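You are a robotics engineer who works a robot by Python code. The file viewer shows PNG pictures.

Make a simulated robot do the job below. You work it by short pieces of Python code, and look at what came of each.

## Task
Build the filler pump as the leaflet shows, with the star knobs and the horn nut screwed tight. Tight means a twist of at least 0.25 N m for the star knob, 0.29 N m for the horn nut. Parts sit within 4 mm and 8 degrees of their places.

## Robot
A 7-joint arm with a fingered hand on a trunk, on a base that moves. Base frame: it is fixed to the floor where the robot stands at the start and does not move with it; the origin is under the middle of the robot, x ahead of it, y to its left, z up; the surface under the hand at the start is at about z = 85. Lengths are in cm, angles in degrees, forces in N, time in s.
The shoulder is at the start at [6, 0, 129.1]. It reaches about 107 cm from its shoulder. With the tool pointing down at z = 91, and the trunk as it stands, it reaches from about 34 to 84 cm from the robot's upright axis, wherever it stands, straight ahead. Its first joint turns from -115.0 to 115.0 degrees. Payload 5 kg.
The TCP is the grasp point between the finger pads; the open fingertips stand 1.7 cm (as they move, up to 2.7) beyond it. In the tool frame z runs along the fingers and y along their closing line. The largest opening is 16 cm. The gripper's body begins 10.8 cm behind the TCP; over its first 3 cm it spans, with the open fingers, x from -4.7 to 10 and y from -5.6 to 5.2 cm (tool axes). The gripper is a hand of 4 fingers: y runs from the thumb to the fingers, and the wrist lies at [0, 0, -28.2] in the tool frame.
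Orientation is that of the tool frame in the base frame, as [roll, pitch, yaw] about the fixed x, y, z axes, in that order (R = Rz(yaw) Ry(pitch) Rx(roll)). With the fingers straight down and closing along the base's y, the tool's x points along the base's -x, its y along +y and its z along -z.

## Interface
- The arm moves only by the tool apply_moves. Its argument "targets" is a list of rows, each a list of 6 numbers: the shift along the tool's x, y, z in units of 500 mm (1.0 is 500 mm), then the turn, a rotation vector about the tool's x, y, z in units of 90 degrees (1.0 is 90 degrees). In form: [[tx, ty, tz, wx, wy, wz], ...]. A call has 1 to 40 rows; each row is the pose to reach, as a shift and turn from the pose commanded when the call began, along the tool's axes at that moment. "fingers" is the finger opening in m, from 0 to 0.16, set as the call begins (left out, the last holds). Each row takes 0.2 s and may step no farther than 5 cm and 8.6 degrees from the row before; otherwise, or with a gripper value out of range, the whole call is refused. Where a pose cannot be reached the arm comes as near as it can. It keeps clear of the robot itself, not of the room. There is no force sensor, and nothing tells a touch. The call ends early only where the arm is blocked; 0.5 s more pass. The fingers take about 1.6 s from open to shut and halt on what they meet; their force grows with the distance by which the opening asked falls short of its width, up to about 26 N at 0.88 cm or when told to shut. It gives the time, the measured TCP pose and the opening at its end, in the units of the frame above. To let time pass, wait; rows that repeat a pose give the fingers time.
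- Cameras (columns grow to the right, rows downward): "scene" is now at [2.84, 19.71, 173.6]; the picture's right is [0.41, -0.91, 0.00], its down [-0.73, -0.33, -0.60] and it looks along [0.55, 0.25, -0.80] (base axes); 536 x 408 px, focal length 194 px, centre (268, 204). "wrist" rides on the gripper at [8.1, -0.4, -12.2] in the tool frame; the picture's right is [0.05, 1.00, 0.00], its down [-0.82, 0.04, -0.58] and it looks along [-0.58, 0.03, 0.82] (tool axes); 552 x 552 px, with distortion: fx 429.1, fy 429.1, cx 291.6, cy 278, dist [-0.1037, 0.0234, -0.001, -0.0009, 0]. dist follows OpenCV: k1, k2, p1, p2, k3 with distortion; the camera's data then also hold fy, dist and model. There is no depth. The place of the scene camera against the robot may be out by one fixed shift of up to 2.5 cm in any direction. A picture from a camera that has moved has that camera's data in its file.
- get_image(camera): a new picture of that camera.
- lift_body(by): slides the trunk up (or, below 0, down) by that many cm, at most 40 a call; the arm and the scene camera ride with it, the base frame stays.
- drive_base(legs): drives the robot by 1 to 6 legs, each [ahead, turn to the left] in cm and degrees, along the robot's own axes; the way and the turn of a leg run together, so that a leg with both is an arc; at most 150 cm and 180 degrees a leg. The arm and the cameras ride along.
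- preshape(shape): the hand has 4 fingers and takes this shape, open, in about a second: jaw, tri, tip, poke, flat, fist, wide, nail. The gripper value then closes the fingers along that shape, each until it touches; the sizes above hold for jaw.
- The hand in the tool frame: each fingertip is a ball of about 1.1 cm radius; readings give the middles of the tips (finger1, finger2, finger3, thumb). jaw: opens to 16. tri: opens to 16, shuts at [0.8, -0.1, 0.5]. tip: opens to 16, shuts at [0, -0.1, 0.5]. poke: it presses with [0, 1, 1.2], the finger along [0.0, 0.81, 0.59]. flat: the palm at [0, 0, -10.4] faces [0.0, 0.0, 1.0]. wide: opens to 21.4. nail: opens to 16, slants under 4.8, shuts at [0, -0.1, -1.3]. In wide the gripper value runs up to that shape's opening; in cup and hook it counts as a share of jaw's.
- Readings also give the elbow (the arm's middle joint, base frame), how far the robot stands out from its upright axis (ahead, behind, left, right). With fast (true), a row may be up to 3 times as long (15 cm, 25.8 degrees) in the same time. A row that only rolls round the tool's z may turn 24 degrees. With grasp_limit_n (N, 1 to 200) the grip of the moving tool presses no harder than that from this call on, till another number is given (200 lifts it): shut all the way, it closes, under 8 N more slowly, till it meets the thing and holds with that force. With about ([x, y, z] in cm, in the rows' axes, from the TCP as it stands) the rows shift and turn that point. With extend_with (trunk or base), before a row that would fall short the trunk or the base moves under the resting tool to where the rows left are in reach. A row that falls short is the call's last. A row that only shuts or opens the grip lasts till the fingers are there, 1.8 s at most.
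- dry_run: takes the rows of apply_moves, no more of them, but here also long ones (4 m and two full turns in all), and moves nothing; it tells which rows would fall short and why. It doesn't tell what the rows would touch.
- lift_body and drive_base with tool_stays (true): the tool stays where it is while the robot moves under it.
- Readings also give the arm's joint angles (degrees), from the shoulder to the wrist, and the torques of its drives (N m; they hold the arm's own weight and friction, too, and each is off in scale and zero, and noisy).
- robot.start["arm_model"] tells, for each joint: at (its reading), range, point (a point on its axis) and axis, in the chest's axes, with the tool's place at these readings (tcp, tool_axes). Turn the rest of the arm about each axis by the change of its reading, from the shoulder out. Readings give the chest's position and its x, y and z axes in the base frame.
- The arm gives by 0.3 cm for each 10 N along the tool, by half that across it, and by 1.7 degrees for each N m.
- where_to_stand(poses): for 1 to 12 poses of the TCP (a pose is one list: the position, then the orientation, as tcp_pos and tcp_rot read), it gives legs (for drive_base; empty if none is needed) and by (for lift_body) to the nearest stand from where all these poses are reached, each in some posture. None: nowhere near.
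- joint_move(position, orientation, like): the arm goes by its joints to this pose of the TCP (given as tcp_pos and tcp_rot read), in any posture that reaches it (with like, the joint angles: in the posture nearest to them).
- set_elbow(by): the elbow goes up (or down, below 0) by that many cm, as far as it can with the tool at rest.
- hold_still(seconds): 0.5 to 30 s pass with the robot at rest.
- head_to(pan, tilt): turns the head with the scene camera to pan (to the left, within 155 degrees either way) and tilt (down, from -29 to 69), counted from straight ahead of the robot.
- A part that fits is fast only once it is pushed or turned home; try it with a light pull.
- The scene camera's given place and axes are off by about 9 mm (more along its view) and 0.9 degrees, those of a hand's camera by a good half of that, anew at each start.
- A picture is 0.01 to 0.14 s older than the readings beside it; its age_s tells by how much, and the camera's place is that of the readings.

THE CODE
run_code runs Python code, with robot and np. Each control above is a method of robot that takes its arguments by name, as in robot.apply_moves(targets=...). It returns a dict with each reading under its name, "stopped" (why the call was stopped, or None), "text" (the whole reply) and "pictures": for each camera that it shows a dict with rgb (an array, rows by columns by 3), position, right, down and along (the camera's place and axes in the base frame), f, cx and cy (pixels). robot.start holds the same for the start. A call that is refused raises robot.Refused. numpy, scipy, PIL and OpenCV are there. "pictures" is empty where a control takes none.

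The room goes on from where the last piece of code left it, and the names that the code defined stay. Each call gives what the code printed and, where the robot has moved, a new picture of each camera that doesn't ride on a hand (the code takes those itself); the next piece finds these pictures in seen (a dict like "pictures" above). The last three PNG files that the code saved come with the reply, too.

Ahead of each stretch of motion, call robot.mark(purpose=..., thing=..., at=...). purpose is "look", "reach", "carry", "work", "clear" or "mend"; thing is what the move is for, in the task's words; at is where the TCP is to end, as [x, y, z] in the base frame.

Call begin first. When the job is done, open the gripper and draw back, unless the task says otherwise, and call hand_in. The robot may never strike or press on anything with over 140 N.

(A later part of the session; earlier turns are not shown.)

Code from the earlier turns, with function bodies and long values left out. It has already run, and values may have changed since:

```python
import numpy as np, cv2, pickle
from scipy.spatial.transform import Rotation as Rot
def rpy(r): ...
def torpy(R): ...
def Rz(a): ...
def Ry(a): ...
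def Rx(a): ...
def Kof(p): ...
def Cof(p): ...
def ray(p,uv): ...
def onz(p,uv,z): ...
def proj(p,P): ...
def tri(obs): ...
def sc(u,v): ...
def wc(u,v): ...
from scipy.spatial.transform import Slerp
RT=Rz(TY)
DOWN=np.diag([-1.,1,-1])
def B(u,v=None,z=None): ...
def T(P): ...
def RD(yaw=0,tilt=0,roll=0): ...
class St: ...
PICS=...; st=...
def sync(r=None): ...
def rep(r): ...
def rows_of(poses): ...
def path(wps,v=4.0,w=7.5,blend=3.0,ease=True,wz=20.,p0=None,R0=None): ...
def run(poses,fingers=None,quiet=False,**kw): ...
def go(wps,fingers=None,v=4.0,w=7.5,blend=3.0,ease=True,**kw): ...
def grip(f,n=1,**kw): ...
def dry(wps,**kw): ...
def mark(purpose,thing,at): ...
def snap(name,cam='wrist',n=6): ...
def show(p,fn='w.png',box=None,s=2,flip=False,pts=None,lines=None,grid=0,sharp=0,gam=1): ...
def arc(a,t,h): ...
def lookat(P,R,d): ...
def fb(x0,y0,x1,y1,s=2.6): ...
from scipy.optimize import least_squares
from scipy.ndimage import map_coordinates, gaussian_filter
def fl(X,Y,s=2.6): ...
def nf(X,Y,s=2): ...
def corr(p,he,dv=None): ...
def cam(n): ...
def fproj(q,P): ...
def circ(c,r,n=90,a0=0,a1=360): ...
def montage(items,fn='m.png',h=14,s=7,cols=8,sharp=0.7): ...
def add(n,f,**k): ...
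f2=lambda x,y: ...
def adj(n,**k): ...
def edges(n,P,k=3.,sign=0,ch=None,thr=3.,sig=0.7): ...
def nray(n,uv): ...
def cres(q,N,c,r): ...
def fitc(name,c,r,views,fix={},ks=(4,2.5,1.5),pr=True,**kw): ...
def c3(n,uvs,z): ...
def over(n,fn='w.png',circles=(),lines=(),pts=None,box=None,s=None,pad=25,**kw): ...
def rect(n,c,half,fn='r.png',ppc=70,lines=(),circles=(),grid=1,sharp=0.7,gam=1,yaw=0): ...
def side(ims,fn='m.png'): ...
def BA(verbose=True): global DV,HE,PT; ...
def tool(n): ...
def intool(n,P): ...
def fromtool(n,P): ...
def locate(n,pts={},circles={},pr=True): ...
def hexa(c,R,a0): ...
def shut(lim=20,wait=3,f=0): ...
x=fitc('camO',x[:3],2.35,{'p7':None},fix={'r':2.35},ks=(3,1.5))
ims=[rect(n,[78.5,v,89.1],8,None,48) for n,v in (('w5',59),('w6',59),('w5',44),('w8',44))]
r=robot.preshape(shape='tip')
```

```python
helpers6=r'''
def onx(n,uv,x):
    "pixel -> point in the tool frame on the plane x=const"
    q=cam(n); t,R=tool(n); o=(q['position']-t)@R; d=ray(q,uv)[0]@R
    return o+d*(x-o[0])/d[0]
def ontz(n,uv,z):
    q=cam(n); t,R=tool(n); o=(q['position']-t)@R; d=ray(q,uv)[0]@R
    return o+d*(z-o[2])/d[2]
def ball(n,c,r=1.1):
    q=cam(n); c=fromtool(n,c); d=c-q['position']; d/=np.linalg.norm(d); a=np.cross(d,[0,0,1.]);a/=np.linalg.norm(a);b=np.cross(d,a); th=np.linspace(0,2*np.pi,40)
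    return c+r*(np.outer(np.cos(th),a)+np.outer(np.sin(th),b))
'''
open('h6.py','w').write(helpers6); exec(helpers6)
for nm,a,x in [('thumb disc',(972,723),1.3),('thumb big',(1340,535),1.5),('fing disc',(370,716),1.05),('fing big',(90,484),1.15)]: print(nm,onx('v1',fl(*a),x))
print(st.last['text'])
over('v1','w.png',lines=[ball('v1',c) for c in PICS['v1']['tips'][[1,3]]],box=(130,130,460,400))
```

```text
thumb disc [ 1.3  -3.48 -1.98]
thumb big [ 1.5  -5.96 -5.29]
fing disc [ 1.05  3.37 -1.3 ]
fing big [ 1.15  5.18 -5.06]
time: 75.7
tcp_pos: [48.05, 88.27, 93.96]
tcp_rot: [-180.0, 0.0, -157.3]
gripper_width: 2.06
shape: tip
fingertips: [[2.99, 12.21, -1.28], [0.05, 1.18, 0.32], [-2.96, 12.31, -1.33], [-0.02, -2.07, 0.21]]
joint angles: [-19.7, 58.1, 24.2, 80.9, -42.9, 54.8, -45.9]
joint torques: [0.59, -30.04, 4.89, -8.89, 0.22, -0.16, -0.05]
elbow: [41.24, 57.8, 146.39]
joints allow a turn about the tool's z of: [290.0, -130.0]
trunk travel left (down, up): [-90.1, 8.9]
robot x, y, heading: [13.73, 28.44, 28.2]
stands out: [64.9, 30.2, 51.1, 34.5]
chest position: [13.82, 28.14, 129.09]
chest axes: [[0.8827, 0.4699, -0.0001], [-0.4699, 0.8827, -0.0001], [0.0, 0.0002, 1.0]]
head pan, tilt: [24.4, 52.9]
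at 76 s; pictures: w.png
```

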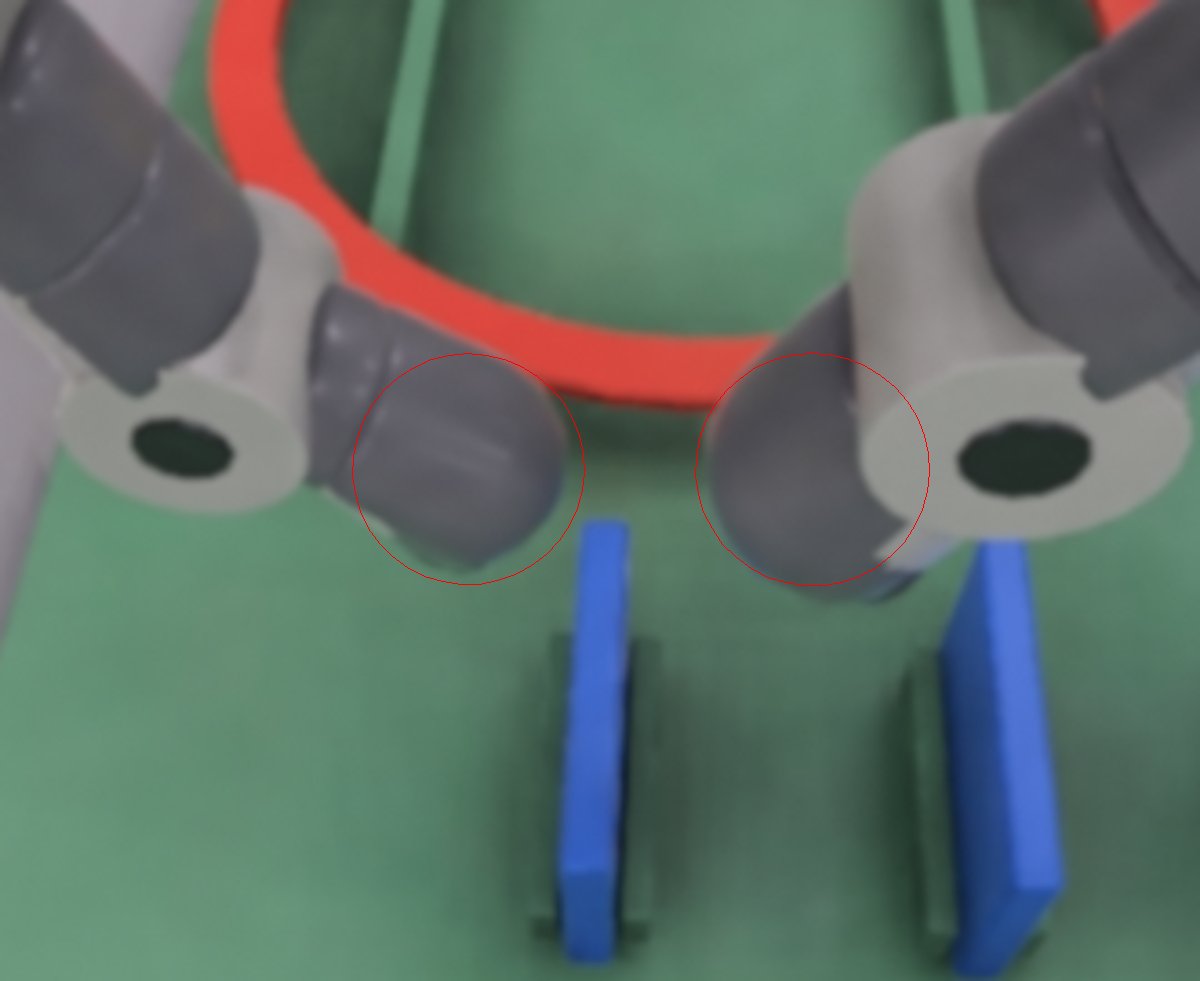

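```python
helpers7=r'''
from scipy.spatial import ConvexHull
VL,VT,VH=4.6,0.6,3.55
def vbox(x):
    "x: top centre u,v,z, yaw, pitch, roll; corners index: (end far/near, side left/right, top/bottom)"
    R=Rz(x[3])@Ry(x[4])@Rx(x[5])
    return np.array([[a*VL/2,b*VT/2,-c*VH] for a in(1,-1) for b in(1,-1) for c in(0,1)])@R.T+x[:3]
def prof(im,uv,nn,k):
    g=np.arange(-k-.5,k+.51,.25)
    return g,map_coordinates(im,[uv[:,1,None]+nn[:,1,None]*g,uv[:,0,None]+nn[:,0,None]*g],order=3,mode='nearest')
def peak(g,m,thr):
    j=m.argmax()
    if 0<j<len(g)-1 and m[j]>thr:
        a,b,c=m[j-1:j+2]; return g[j]+.125*(a-c)/(a-2*b+c)
def linres(q,A,Bp,N):
    n=np.cross(A-q['position'],Bp-q['position'])@Cof(q); n/=np.linalg.norm(n[:2]); return N@n*q['f']
def vfit(n,x0,sig=(.3,.3,.15,3,2,3),ks=(5,2.5,1.5),pr=True,zmin=None,inner=True):
    q=cam(n); f=PICS[n]['rgb'].astype(float); blue=gaussian_filter(f[...,2]-(f[...,0]+f[...,1])/2,.6); lum=gaussian_filter(f.mean(2),.6)
    x0=np.array(x0,float); x=x0.copy()
    for k in ks:
        Cn=vbox(x); uv=fproj(q,Cn); hv=list(ConvexHull(uv).vertices); cen=uv.mean(0); E=[]
        segs=[(a,b,0) for a,b in zip(hv,hv[1:]+hv[:1])]+([(4,6,1)] if inner else [])
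        for a,b,kind in segs:
            L=np.linalg.norm(uv[a]-uv[b])
            if L<6: continue
            s=np.linspace(3/L,1-3/L,max(3,int(L/2))); P=Cn[a]+np.outer(s,Cn[b]-Cn[a])
            if zmin is not None: P=P[P[:,2]>zmin]
            if len(P)<2: continue
            w=fproj(q,P); t=(uv[b]-uv[a])/L; nn=np.array([t[1],-t[0]])
            if kind==0: nn*=np.sign(nn@(w.mean(0)-cen))
            g,pf=prof(blue if kind==0 else lum,w,np.tile(nn,(len(w),1)),k if kind==0 else min(k,4)); d=-np.gradient(pf,axis=1)*4
            pts=[]
            for i in range(len(w)):
                o=peak(g,d[i] if kind==0 else np.abs(d[i]),7 if kind==0 else 1.2)
                if o is not None: pts.append(w[i]+nn*o)
            if len(pts)>1: E.append((a,b,np.array(pts),nray(n,np.array(pts))))
        def res(x):
            Cn=vbox(x)
            return np.concatenate([linres(q,Cn[a],Cn[b],N)/.3*np.sqrt(min(1,6/len(N))) for a,b,_,N in E]+[(x-x0)/np.array(sig)])
        x=least_squares(res,x,loss='cauchy',f_scale=1.).x
    Cn=vbox(x); st.vE=np.vstack([e[2] for e in E])
    if pr: print('vane',np.round(x,3).tolist(),[(int(a),int(b),len(N),round(float(np.median(linres(q,Cn[a],Cn[b],N))),2)) for a,b,_,N in E])
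    return x
def vlines(x):
    C=vbox(x); return [C[[0,2,6,4,0]],C[[4,5,7,6]],C[[0,1,5]],C[[2,3,7]]]
def vtool(n,x):
    t,R=tool(n); Rv=Rz(x[3])@Ry(x[4])@Rx(x[5]); return np.r_[(x[:3]-t)@R,Rot.from_matrix((R@DOWN).T@Rv).as_euler('ZYX',degrees=True)]
def vworld(n,y):
    t,R=tool(n); Rv=R@DOWN@Rot.from_euler('ZYX',y[3:],degrees=True).as_matrix(); return np.r_[t+R@y[:3],Rot.from_matrix(Rv).as_euler('ZYX',degrees=True)]
'''
open('h7.py','w').write(helpers7); exec(helpers7)
locate('v1',pts={'mLfl':fl(454,246)},circles={'gasO':[(-60,90)],'gasI':[(160,200)]})
x=vfit('v1',[78.3,62.87,89.05,0,0,0]); print(vtool('v1',x))
x2=vfit('v1',[78.3,57.86,89.05,0,0,0]);x3=vfit('v1',[78.3,52.86,89.05,0,0,0])
for n,vs in (('w5',(62.87,57.86,52.85,47.84,42.83,37.82)),('w8',(42.83,37.82))):
    for v in vs: vfit(n,[78.3,v,89.05,0,0,0],ks=(2.5,1.5))
over('v1','w.png',lines=vlines(x)+vlines(x2)+vlines(x3))
```

```text
dv v1 [-0.05 -0.01 -0.18 -0.04  0.03  0.  ]
vane [78.365, 62.876, 89.05, -0.177, -0.455, 0.046] [(0, 2, 6, -0.02), (2, 3, 17, -0.04), (3, 7, 43, -0.02), (7, 5, 6, -0.01), (5, 4, 12, 0.01), (4, 0, 48, -0.01), (4, 6, 7, 0.01)]
[ 0.05 -0.    4.8  -0.05 -0.42 -0.01]
vane [78.635, 57.66, 88.394, 0.578, -2.995, -1.79] [(1, 0, 16, -0.18), (0, 2, 6, 0.04), (2, 6, 48, -0.04), (6, 7, 12, 0.02), (5, 1, 40, 0.07), (4, 6, 7, 0.03)]
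vane [78.395, 52.728, 88.904, -1.044, 0.021, -0.874] [(1, 0, 19, 0.23), (0, 2, 6, -0.17), (2, 6, 49, 0.04), (6, 7, 20, 0.32), (7, 5, 6, -0.16), (5, 1, 3, 0.19), (4, 6, 7, 0.69)]
vane [78.509, 63.039, 88.806, 0.939, -0.147, 1.01] [(4, 0, 23, 0.02), (0, 2, 3, -0.02), (2, 3, 10, 0.09), (7, 5, 3, 0.03), (5, 4, 10, 0.09), (4, 6, 3, 0.08)]
vane [78.468, 57.965, 88.827, 0.345, -0.96, 2.907] [(4, 0, 24, -0.09), (0, 2, 3, 0.08), (2, 3, 9, -0.34), (3, 7, 22, 0.19), (7, 5, 3, -0.06), (5, 4, 8, 0.68), (4, 6, 3, 0.04)]
vane [78.416, 52.913, 88.847, 0.653, -0.79, 1.095] [(4, 0, 24, -0.16), (0, 2, 3, 0.05), (2, 3, 9, 0.05), (3, 7, 9, 0.08), (7, 5, 3, 0.01), (5, 4, 8, 0.19), (4, 6, 3, 0.02)]
vane [78.336, 47.826, 88.998, 0.004, -0.589, 0.551] [(0, 2, 3, 0.04), (2, 6, 24, -0.06), (6, 7, 8, 0.05), (7, 5, 3, 0.05), (5, 1, 23, 0.01), (1, 0, 9, -0.02), (4, 6, 3, 0.0)]
vane [78.335, 42.804, 88.942, -0.767, -0.508, -0.746] [(0, 2, 3, 0.05), (2, 6, 24, -0.17), (6, 7, 8, 0.32), (7, 5, 3, -0.08), (5, 1, 23, 0.15), (1, 0, 9, -0.05), (4, 6, 3, 0.03)]
vane [78.435, 37.699, 88.696, -0.239, -0.842, -3.517] [(1, 0, 10, -0.29), (0, 2, 3, 0.06), (2, 6, 24, -0.02), (6, 7, 9, 1.27), (7, 5, 3, -0.12), (5, 1, 22, 0.13), (4, 6, 3, 0.03)]
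vane [78.52, 42.878, 88.936, 0.417, -0.715, 1.063] [(4, 0, 23, -0.08), (0, 2, 4, 0.02), (2, 3, 20, -0.16), (3, 7, 23, 0.02), (7, 5, 4, 0.03), (5, 4, 19, -0.01), (4, 6, 5, 0.02)]
vane [78.496, 37.805, 88.929, -0.463, -0.9, -0.927] [(5, 1, 23, 0.2), (1, 0, 20, -0.15), (0, 2, 4, 0.02), (2, 6, 23, -0.03), (6, 7, 19, 0.12), (7, 5, 4, -0.03), (4, 6, 4, 0.01)]
at 76 s; pictures: w.png
```

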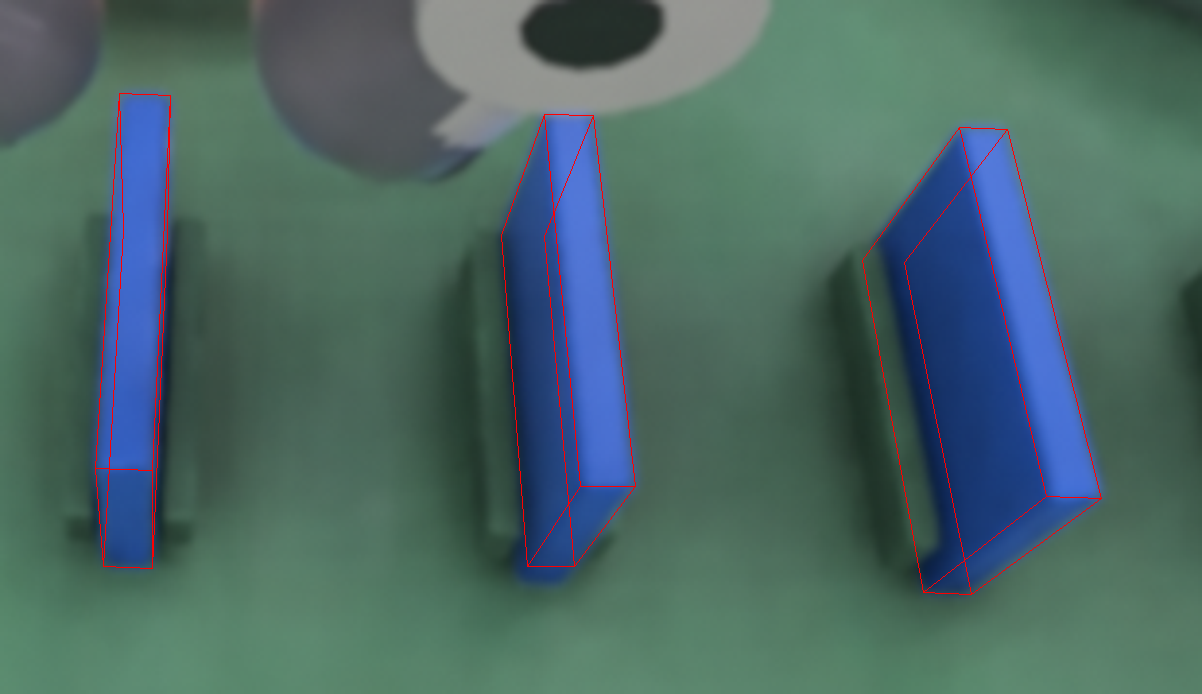

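```python
go([(st.p+st.R@[0.05,0.22,4.95],st.R)],v=1.6,fingers=2.6); print(st.last['fingertips'])
snap('v2'); x=vfit('v2',vworld('v2',[0,-0.22,-0.15,0,0,0])); print(vtool('v2',x))
over('v2','a.png',lines=vlines(x),pad=70)
```

```text
t=77.1 T [78.2  63.06 89.12] err [-0.05 -0.03  0.07] rot err [ 0.1 -0.1 -0.1] w 2.56 stop None
   q [-20.9  63.2  22.8  79.  -43.3  50.8 -43.8] tau [  0.06 -30.32   4.18  -9.14   0.09  -0.05  -0.12]
[[2.98, 12.57, -1.45], [0.02, 2.26, 0.72], [-3.0, 12.47, -1.46], [-0.01, -2.6, 0.41]]
vane [78.324, 62.807, 89.24, -0.208, -0.704, -0.18] [(0, 2, 8, -0.04), (2, 3, 27, 0.19), (3, 7, 50, -0.19), (7, 5, 7, 0.02), (5, 4, 21, -0.14), (4, 0, 55, 0.14), (4, 6, 9, 0.07)]
[-0.12 -0.23 -0.07 -0.15 -0.58 -0.23]
at 77 s; pictures: scene, a.png
```

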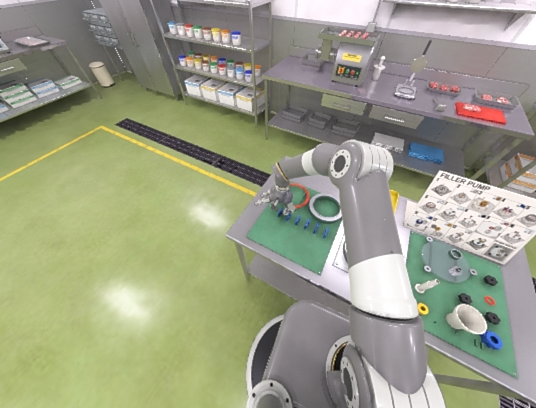

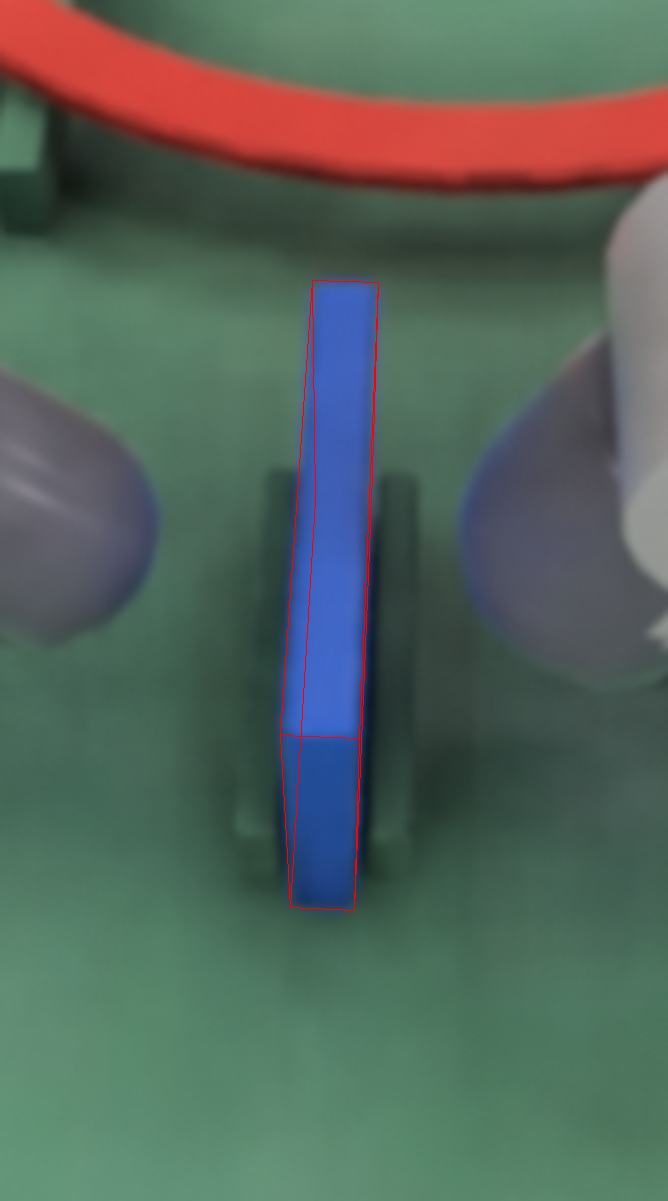

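```python
shut(10,3)
snap('v3'); x=vfit('v3',vworld('v3',vtool('v2',x))); y=vtool('v3',x); print(y)
mark('carry','vane',B(82.5,15.5,94.6))
go([(st.p+[0,0,3],st.R)],v=1.8); print(st.last['fingertips'])
snap('v4'); x4=vfit('v4',vworld('v4',y)); y=vtool('v4',x4); print(y)
side([over('v3',None,lines=vlines(x),pad=60,s=3.6),over('v4',None,lines=vlines(x4),pad=60,s=3.6)])
```

```text
78.8 0.24 [[2.98, 11.41, -0.6], [0.02, 1.01, 0.68], [-2.92, 11.43, -0.58], [0.04, -1.32, 0.44]]
79.3 0.23 [[3.07, 10.16, 0.15], [0.03, 1.06, 0.65], [-2.96, 10.18, 0.08], [0.04, -1.32, 0.44]]
79.8 0.23 [[3.0, 9.82, 0.46], [0.03, 1.06, 0.65], [-3.07, 9.7, 0.44], [0.04, -1.32, 0.44]]
80.3 0.23 [[3.0, 9.82, 0.46], [0.03, 1.06, 0.65], [-3.07, 9.7, 0.44], [0.04, -1.32, 0.44]]
vane [78.335, 63.069, 89.32, 0.221, -0.461, -4.801] [(3, 7, 16, 0.16), (7, 5, 7, -0.04), (5, 4, 22, 0.15), (4, 0, 55, 0.14), (0, 2, 8, -0.06), (2, 3, 17, 0.08), (4, 6, 9, 0.01)]
[-0.12  0.01 -0.16  0.27 -0.31 -4.88]
t=81.6 T [78.2  63.09 92.26] err [-0.05 -0.    0.21] rot err [ 0.2 -0.1  0. ] w 0.23 stop None
   q [-20.3  59.8  23.5  80.7 -42.7  52.9 -44.9] tau [ -0.34 -28.94   3.98  -8.37  -0.06  -0.08  -0.02]
[[3.0, 9.82, 0.46], [0.03, 1.06, 0.65], [-3.07, 9.7, 0.44], [0.04, -1.32, 0.44]]
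vane [78.299, 63.027, 92.231, 0.12, -0.025, -5.035] [(3, 7, 30, 0.12), (7, 5, 7, -0.08), (5, 4, 22, 0.27), (4, 0, 55, 0.02), (0, 2, 8, 0.0), (2, 3, 15, 0.0), (4, 6, 9, 0.06)]
[-0.13  0.02 -0.12  0.25  0.1  -5.23]
at 82 s; pictures: scene, m.png
```

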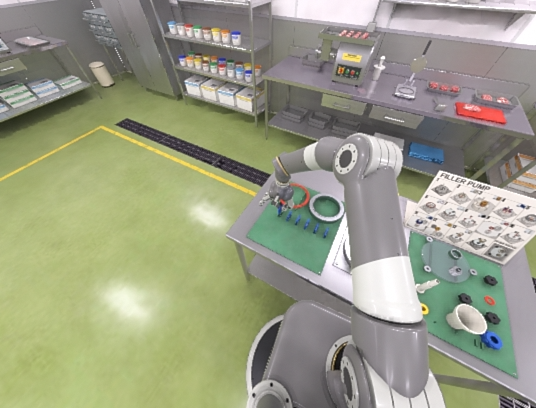

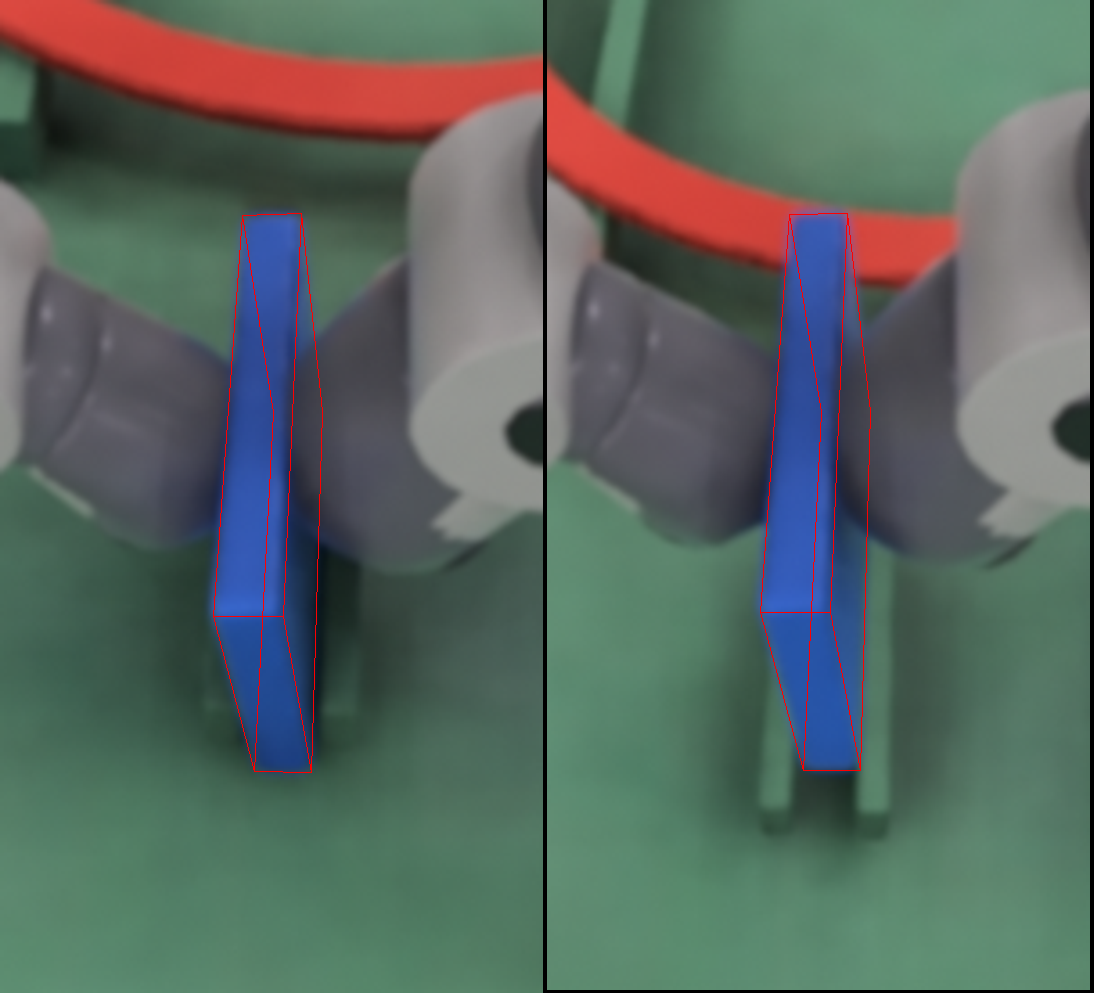

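```python
helpers8=r'''
RO,RI,SW=5.82,3.82,0.35
def rsegs(x):
    "top-face edges of the rotor: list of (points, inward dirs); x=u,v,z,yaw"
    out=[]
    for k in range(6):
        th=np.radians(x[3]+60*k); e=np.array([np.cos(th),np.sin(th),0]); n=np.array([-e[1],e[0],0])
        for sg in (1,-1):
            s=np.linspace(4.0,5.6,9); out.append(('s',k,sg,x[:3]+np.outer(s,e)+sg*SW*n,np.tile(sg*n,(9,1))))
        for R,sg in ((RO,-1),(RI,1)):
            a=th+np.radians(np.linspace(9,51,12)); d=np.c_[np.cos(a),np.sin(a),0*a]; out.append(('c',k,R,x[:3]+R*d,sg*d))
    return out
def rfit(n,x0,ks=(4,2,1.3),pr=True,sig=(.2,.2,.12,2)):
    q=cam(n); f=PICS[n]['rgb'].astype(float); lum=gaussian_filter(f[...,0]*.6+f[...,1]*.4,.6); x0=np.array(x0,float); x=x0.copy()
    allp=np.vstack([s[3]+s[4]*.4 for s in rsegs(x)]); w=fproj(q,allp); top=np.percentile(map_coordinates(lum,[w[:,1],w[:,0]],order=1),85)
    for k in ks:
        E=[]
        for kind,i,a,P,D in rsegs(x):
            w=fproj(q,P); t=np.gradient(w,axis=0); nn=np.c_[t[:,1],-t[:,0]]; nn/=np.linalg.norm(nn,axis=1,keepdims=True)
            nn*=-np.sign(((fproj(q,P+.1*D)-w)*nn).sum(1))[:,None]
            g,pf=prof(lum,w,nn,k); d=-np.gradient(pf,axis=1)*4; pts=[]
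            for j in range(len(w)):
                o=peak(g,d[j],6)
                if o is None or w[j].min()<5 or w[j].max()>546: continue
                ins=w[j]+np.outer(o-np.array([3,5.]),nn[j])
                if map_coordinates(lum,[ins[:,1],ins[:,0]],order=1).min()>0.72*top: pts.append(w[j]+o*nn[j])
            if len(pts)>2: E.append((kind,i,a,np.array(pts),nray(n,np.array(pts))))
        def res(x,parts=False):
            r=[]
            for kind,i,a,_,N in E:
                if kind=='c': r.append(cres(q,N,x[:3],a+x[4]*(1 if a>5 else -1)))
                else:
                    th=np.radians(x[3]+60*i); e=np.array([np.cos(th),np.sin(th),0]); o=x[:3]+a*(SW-x[4])*np.array([-e[1],e[0],0]); r.append(linres(q,o+4*e,o+6*e,N))
            if parts: return r
            return np.concatenate([a/.3*np.sqrt(min(1,4/len(a))) for a in r]+[(x[:4]-x0)/np.array(sig),[x[4]/.02]])
        xx=least_squares(res,np.r_[x,0],loss='cauchy',f_scale=.7).x; x=xx[:4]
    st.rE=np.vstack([e[3] for e in E]); r=np.concatenate(res(xx,True))
    if pr: print('rotor',np.round(xx,3).tolist(),'segs',sum(e[0]=='s' for e in E),sum(e[0]=='c' for e in E),'med',round(float(np.median(np.abs(r))),2))
    return x
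def rlines(x): return [s[3] for s in rsegs(x)]
def slot(rx,K,th):
    "top centre (u,v) of a vane that touches the cam in the slot nearest to direction th, and its direction"
    th=rx[3]+60*round((th-rx[3])/60); e=np.array([np.cos(np.radians(th)),np.sin(np.radians(th))]); n=np.array([-e[1],e[0]])
    d=np.array(K[:2])-rx[:2]; s=d@e+np.sqrt(2.4**2-max(abs(d@n)-.3,0)**2)
    return rx[:2]+e*(s+VL/2),th,e,n
def vmove(n,x,xd):
    "commanded pose that takes the held vane from x (seen in picture n) to xd"
    D=(Rz(xd[3])@Ry(xd[4])@Rx(xd[5]))@(Rz(x[3])@Ry(x[4])@Rx(x[5])).T
    t,R=tool(n); cp,cR=PICS[n]['cmd']
    return cp+B(D@(t-x[:3])+xd[:3]-t), RT@D@RT.T@cR
'''
open('h8.py','w').write(helpers8); exec(helpers8)
for n in ('w7','p7','p5','p4'): rx=rfit(n,[78.05,18.08,93.03,30])
RX=rfit('p7',[78.05,18.08,93.03,30]); KC=np.array([78.13,16.88])
th=30
c,tha,e,nn=slot(RX,KC,th); print(c,tha)
pv,Rv=vmove('v4',x4,np.r_[c+0.25*e,97.1,tha,0,0]); print(T(pv),torpy(RT.T@Rv))
go([(st.p+[0,0,6],st.R),(B(80,40,103),RD(15,0,3)),(pv+[0,0,4],Rv),(pv,Rv)],blend=3)
snap('v5'); x=vfit('v5',vworld('v5',y)); print(vtool('v5',x)); rx=rfit('v5',RX)
over('v5','w.png',lines=vlines(x)+rlines(rx),pad=40); print(slot(rx,KC,th))
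```

```text
rotor [78.059, 18.075, 93.03, 29.799, 0.007] segs 11 10 med 0.12
rotor [78.059, 18.071, 93.027, 29.707, 0.005] segs 7 8 med 0.1
rotor [78.061, 18.08, 93.018, 29.702, 0.003] segs 7 6 med 0.15
rotor [78.062, 18.077, 93.027, 29.807, 0.002] segs 7 7 med 0.13
rotor [78.059, 18.071, 93.027, 29.707, 0.005] segs 7 8 med 0.1
[81.57 20.08] 29.706934894607617
[81.76 20.21 96.92] [ 174.97   -0.04 -150.41]
t=85.0 T [81.9  19.87 96.9 ] err [ 0.14 -0.34 -0.02] rot err [ 0.01  0.31 -0.09] w 0.23 stop None
   q [  35.1   47.2   33.7  104.8  -43.6   47.6 -111.7] tau [ -0.54 -24.96   5.3   -7.27   0.2    0.17   0.04]
vane [82.016, 20.092, 97.073, 30.091, -0.04, 0.3] [(3, 7, 15, 0.1), (7, 5, 7, -0.08), (5, 4, 22, 0.22), (4, 0, 55, -0.01), (0, 2, 8, -0.06), (2, 3, 3, 1.1), (4, 6, 9, 0.08)]
[-0.15  0.01 -0.13  0.44 -0.1  -4.98]
rotor [78.089, 18.077, 93.033, 29.807, 0.004] segs 8 10 med 0.16
(array([81.57, 20.07]), np.float64(29.806840596924243), array([0.87, 0.5 ]), array([-0.5 ,  0.87]))
at 85 s; pictures: scene, w.png
```

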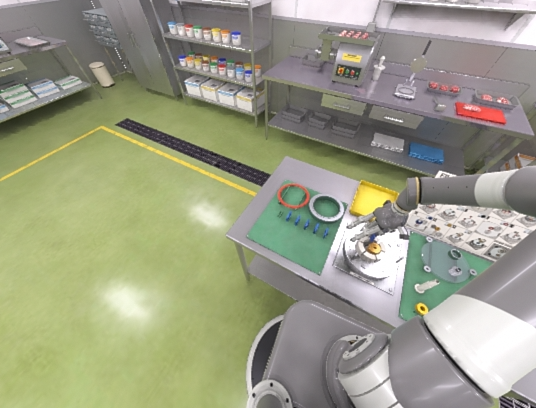

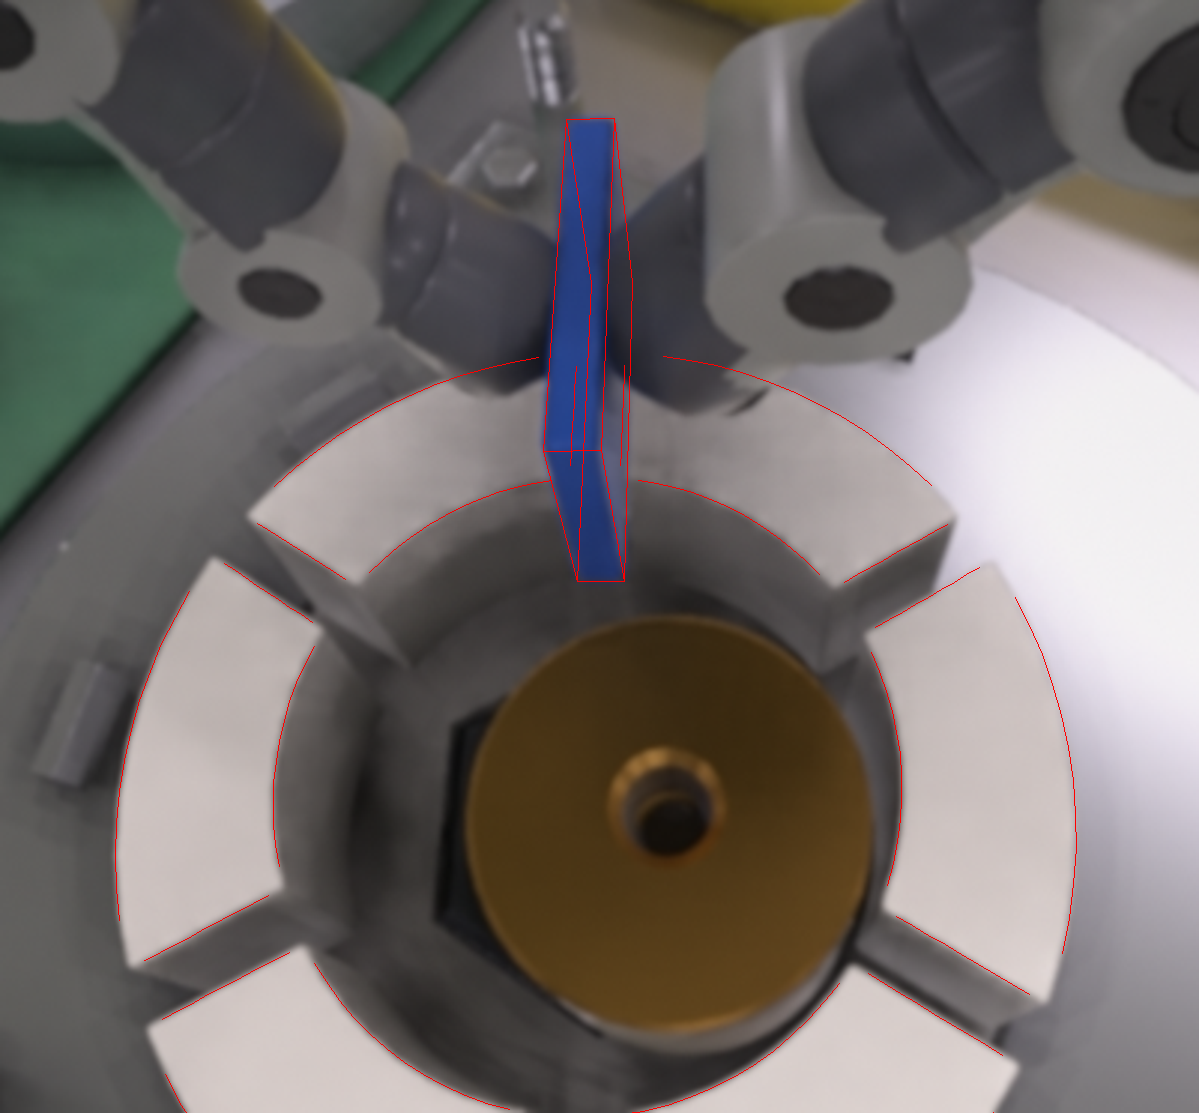

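```python
def vmeas(n,th,pr=True,zmin=None):
    global y,RX
    snap(n); x=vfit(n,vworld(n,y),pr=False,zmin=zmin); y=vtool(n,x); rx=rfit(n,RX,pr=pr)
    K=KC+(rx[:2]-RX[:2])*0.5
    c,tha,e,nn=slot(rx,K,th); C=vbox(x); bot=C[1::2].mean(0)
    dyaw=(x[3]-tha+90)%180-90; s=(bot[:2]-rx[:2])@e
    lat=(bot[:2]-c)@nn+np.radians(dyaw)*(4.8-s)
    print(n,'lat %.3f gap %.3f dyaw %.2f pitch %.2f roll %.2f bottom above rotor %.2f'%(lat,(bot[:2]-c)@e,dyaw,x[4],x[5],bot[2]-rx[2]),'inhand',y)
    st.v=dict(n=n,x=x,rx=rx,c=c,e=e,nn=nn,yaw=x[3]-dyaw,lat=lat,gap=(bot[:2]-c)@e,h=bot[2]-rx[2],dyaw=dyaw)
    return st.v
def vaim(h,gap,rot=True):
    v=st.v; x=v['x']
    if rot: return vmove(v['n'],x,np.r_[v['c']+gap*v['e'],v['rx'][2]+VH+h,v['yaw'],0,0])
    cp,cR=PICS[v['n']]['cmd']; return cp+B(np.r_[-v['lat']*v['nn']+(gap-v['gap'])*v['e'],h-v['h']]),cR
def vshow(fn='w.png'): v=st.v; return over(v['n'],fn,lines=vlines(v['x'])+rlines(v['rx']),pad=30,s=3)
vmeas('v5',30)
pv,Rv=vaim(0.2,0.25)
run([(pv,Rv)]); vmeas('v6',30); vshow()
```

```text
rotor [78.089, 18.076, 93.035, 29.812, 0.004] segs 8 10 med 0.15
v5 lat -0.174 gap 0.386 dyaw 0.34 pitch 0.06 roll 0.42 bottom above rotor 0.48 inhand [-0.17  0.01 -0.12  0.49  0.01 -4.86]
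t=85.4 T [81.55 20.04 96.7 ] err [ 0.01 -0.28  0.06] rot err [-0.04  0.24  0.45] w 0.23 stop None
   q [  34.6   47.    33.1  105.6  -43.9   46.5 -110.5] tau [  0.17 -25.25   6.08  -7.09   0.09   0.03  -0.04]
rotor [77.945, 18.114, 92.983, 29.87, 0.005] segs 8 9 med 0.16
v6 lat -0.072 gap 0.198 dyaw 0.08 pitch 0.25 roll -0.42 bottom above rotor 0.16 inhand [-0.17  0.01 -0.12  0.32  0.07 -5.13]
at 85 s; pictures: scene, w.png
```

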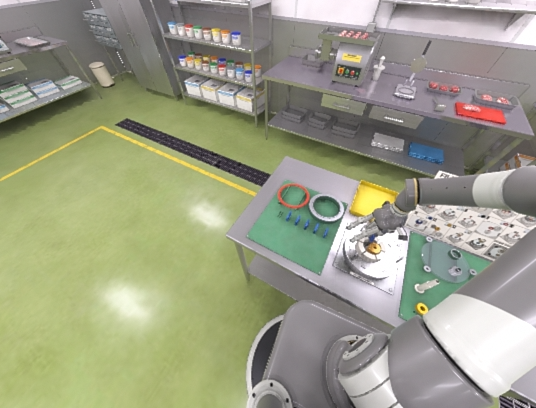

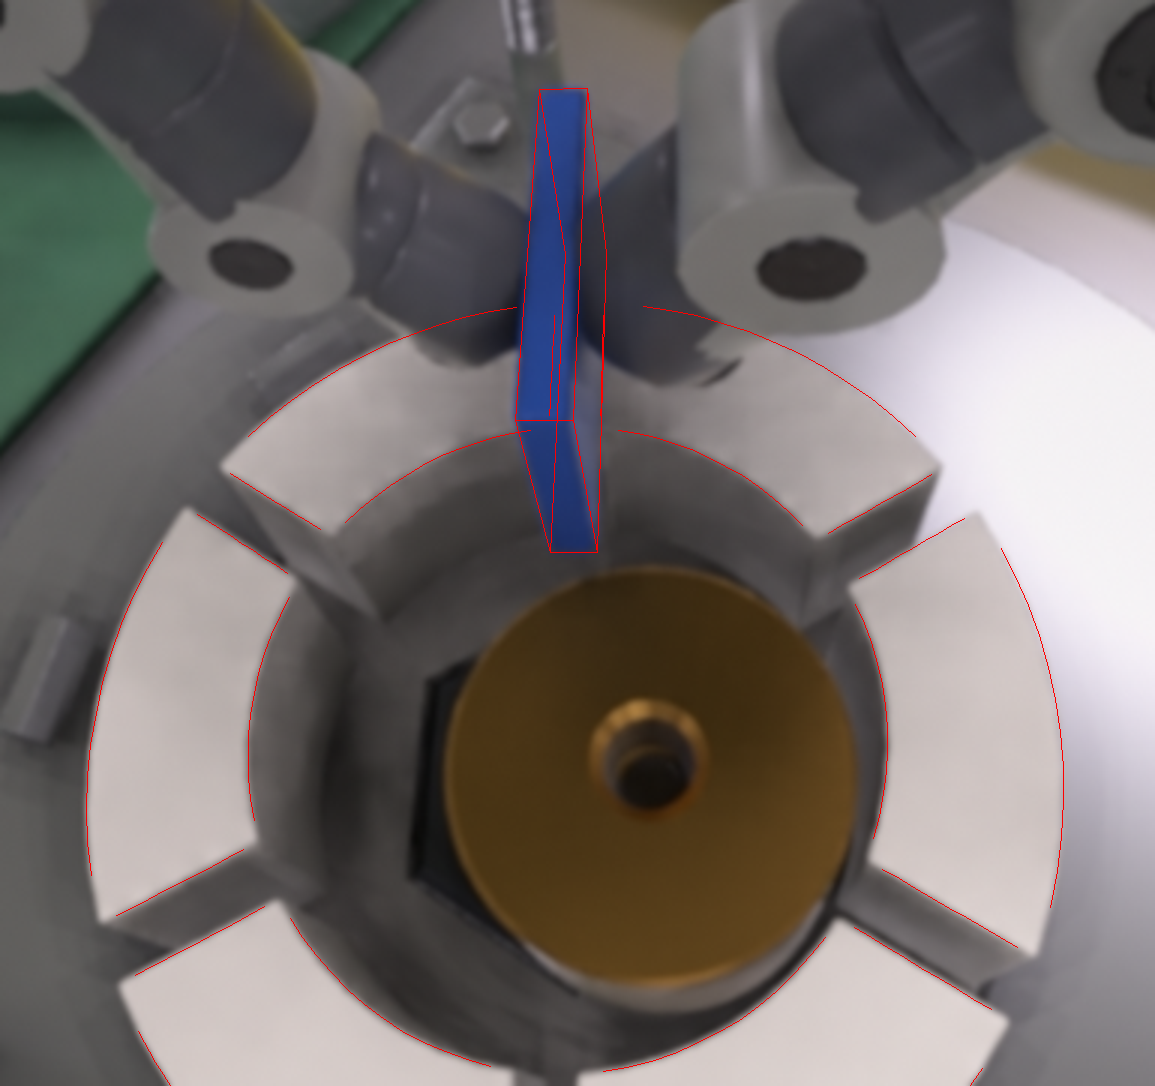

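```python
pv,Rv=vaim(0.07,0.22,rot=False)
run([(pv,Rv)]); vmeas('v7',30)
v=st.v; over('v7','w.png',lines=vlines(v['x'])+rlines(v['rx']),box=np.r_[fproj(cam('v7'),vbox(v['x'])).min(0)-25,fproj(cam('v7'),vbox(v['x'])).max(0)+25])
```

```text
t=85.9 T [81.66 20.33 96.53] err [ 0.14 -0.05 -0.02] rot err [-0.04  0.24  0.45] w 0.23 stop None
   q [  34.3   47.    33.1  105.7  -43.9   46.5 -110.2] tau [  0.51 -24.96   5.14  -7.56   0.09  -0.05   0.06]
rotor [78.075, 17.97, 92.938, 29.861, 0.003] segs 8 9 med 0.14
v7 lat 0.155 gap 0.265 dyaw 0.08 pitch -0.09 roll -0.41 bottom above rotor 0.11 inhand [-0.16  0.01 -0.12  0.34 -0.17 -5.05]
at 86 s; pictures: scene, w.png
```

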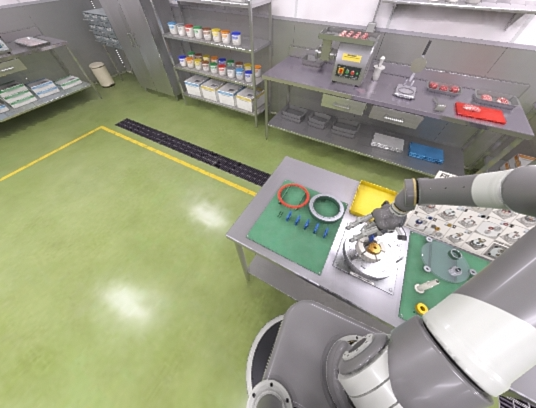

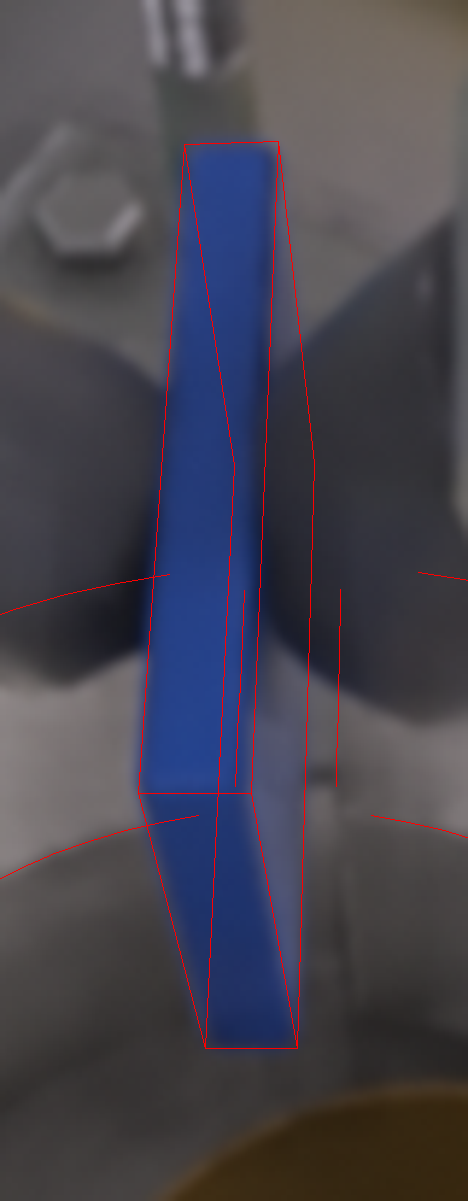

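```python
def creep(p,R=None,n=4,**kw):
    R=st.R if R is None else R; sl=Slerp([0,1],Rot.from_matrix(np.array([st.R,R])))
    s=(1-np.cos(np.pi*np.arange(1,n+1)/n))/2
    return run([(st.p+(p-st.p)*a,sl(a).as_matrix()) for a in s],**kw)
pv,Rv=vaim(0.06,0.25,rot=False)
creep(st.p+(pv-st.p)*0.9,Rv); vmeas('v8',30)
```

```text
t=86.9 T [81.56 20.2  96.51] err [-0.02 -0.06  0.  ] rot err [-0.04  0.24  0.45] w 0.23 stop None
   q [  34.4   47.1   33.1  105.5  -43.9   46.5 -110.4] tau [  0.61 -24.53   5.89  -7.72   0.15   0.1    0.01]
rotor [78.189, 18.025, 93.021, 29.827, 0.003] segs 8 9 med 0.17
v8 lat 0.096 gap 0.333 dyaw 0.06 pitch 0.34 roll -0.49 bottom above rotor 0.03 inhand [-0.18  0.01 -0.11  0.27  0.19 -5.15]
at 87 s; pictures: scene
```

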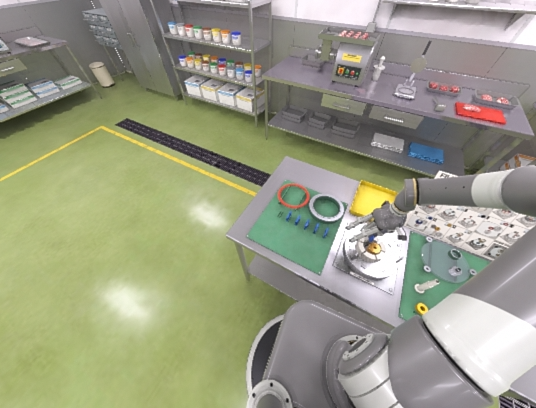

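```python
pv,Rv=vaim(-0.04,0.27,rot=False)
creep(pv,Rv); vmeas('v9',30);v=st.v; over('v9','w.png',lines=vlines(v['x'])+rlines(v['rx']),box=np.r_[fproj(cam('v9'),vbox(v['x'])).min(0)-25,fproj(cam('v9'),vbox(v['x'])).max(0)+25])
```

```text
t=88.0 T [81.65 19.98 96.53] err [ 0.08 -0.16  0.1 ] rot err [-0.04  0.24  0.45] w 0.23 stop None
   q [  34.5   47.1   33.1  105.5  -44.    46.5 -110.5] tau [  0.2  -24.59   5.97  -7.19   0.19   0.15  -0.17]
rotor [78.186, 18.071, 93.001, 29.801, 0.005] segs 8 9 med 0.15
v9 lat -0.001 gap 0.270 dyaw 0.05 pitch -0.05 roll -0.35 bottom above rotor 0.04 inhand [-0.15  0.01 -0.13  0.3  -0.24 -5.07]
at 88 s; pictures: scene, w.png
```

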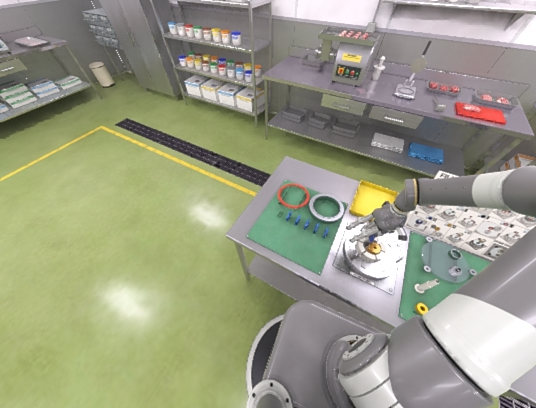

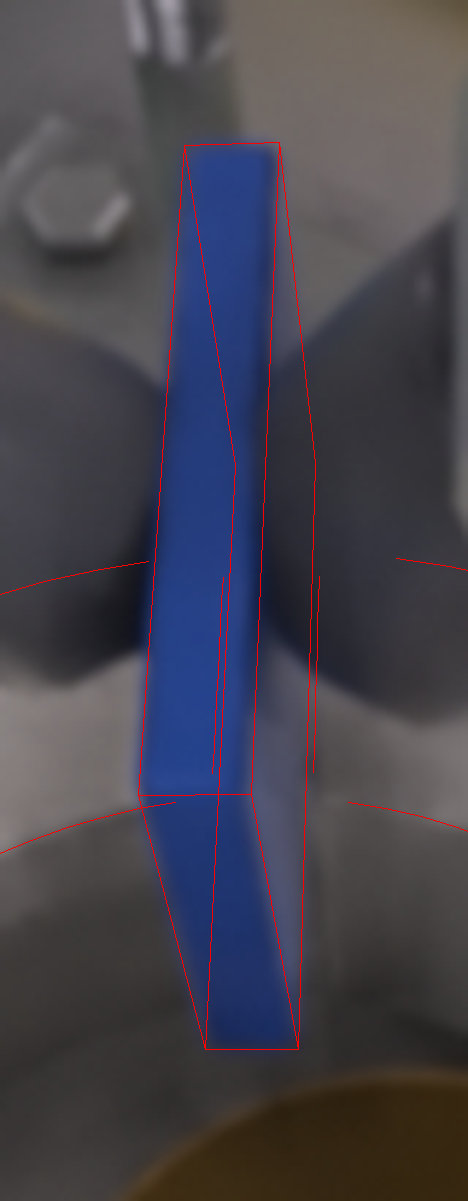

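```python
creep(st.p+[0,0,-0.4],n=3); vmeas('v10',30,zmin=93.1)
```

```text
t=89.0 T [81.6  20.06 96.03] err [ 0.03 -0.09 -0.  ] rot err [-0.04  0.24  0.25] w 0.23 stop None
   q [  34.4   47.5   32.8  105.6  -44.1   45.9 -110.1] tau [ -0.27 -24.03   6.44  -6.35   0.24   0.08  -0.11]
rotor [78.032, 18.121, 93.165, 29.74, 0.004] segs 8 9 med 0.15
v10 lat 0.081 gap 0.602 dyaw -0.59 pitch -2.96 roll -0.19 bottom above rotor -0.82 inhand [-0.44  0.05  0.3  -0.09 -3.19 -4.94]
at 89 s; pictures: scene
```

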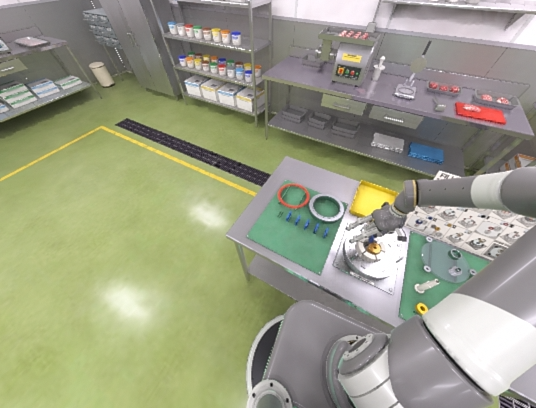

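```python
y=np.array([-0.16,0.01,-0.12,0.3,0,-5.07]); vmeas('v10',30); e=np.r_[st.v['e'],0]
p=st.p.copy()
run([(p+[0,0,-0.3],st.R),(p+B(-0.05*e)+[0,0,-0.65],st.R),(p+B(-0.15*e)+[0,0,-0.9],st.R),(p+B(-0.26*e)+[0,0,-0.95],st.R)])
vmeas('v11',30); vshow()
```

```text
rotor [78.032, 18.12, 93.165, 29.74, 0.004] segs 8 9 med 0.16
v10 lat 0.008 gap 0.188 dyaw -0.10 pitch -0.22 roll -0.47 bottom above rotor -0.46 inhand [-0.2   0.02 -0.07  0.17 -0.41 -5.22]
t=90.1 T [81.44 19.98 95.09] err [ 0.09 -0.03  0.01] rot err [-0.04  0.24  0.35] w 0.23 stop None
   q [  34.1   48.4   32.2  105.8  -44.4   44.6 -109.4] tau [  1.2  -24.31   5.51  -6.68   0.25   0.36  -0.07]
rotor [78.089, 18.076, 93.031, 29.761, 0.002] segs 8 8 med 0.17
v11 lat 0.241 gap 0.833 dyaw -0.90 pitch -6.18 roll 1.35 bottom above rotor -2.06 inhand [-0.65  0.07  0.61 -0.16 -6.35 -3.39]
at 90 s; pictures: scene, w.png
```

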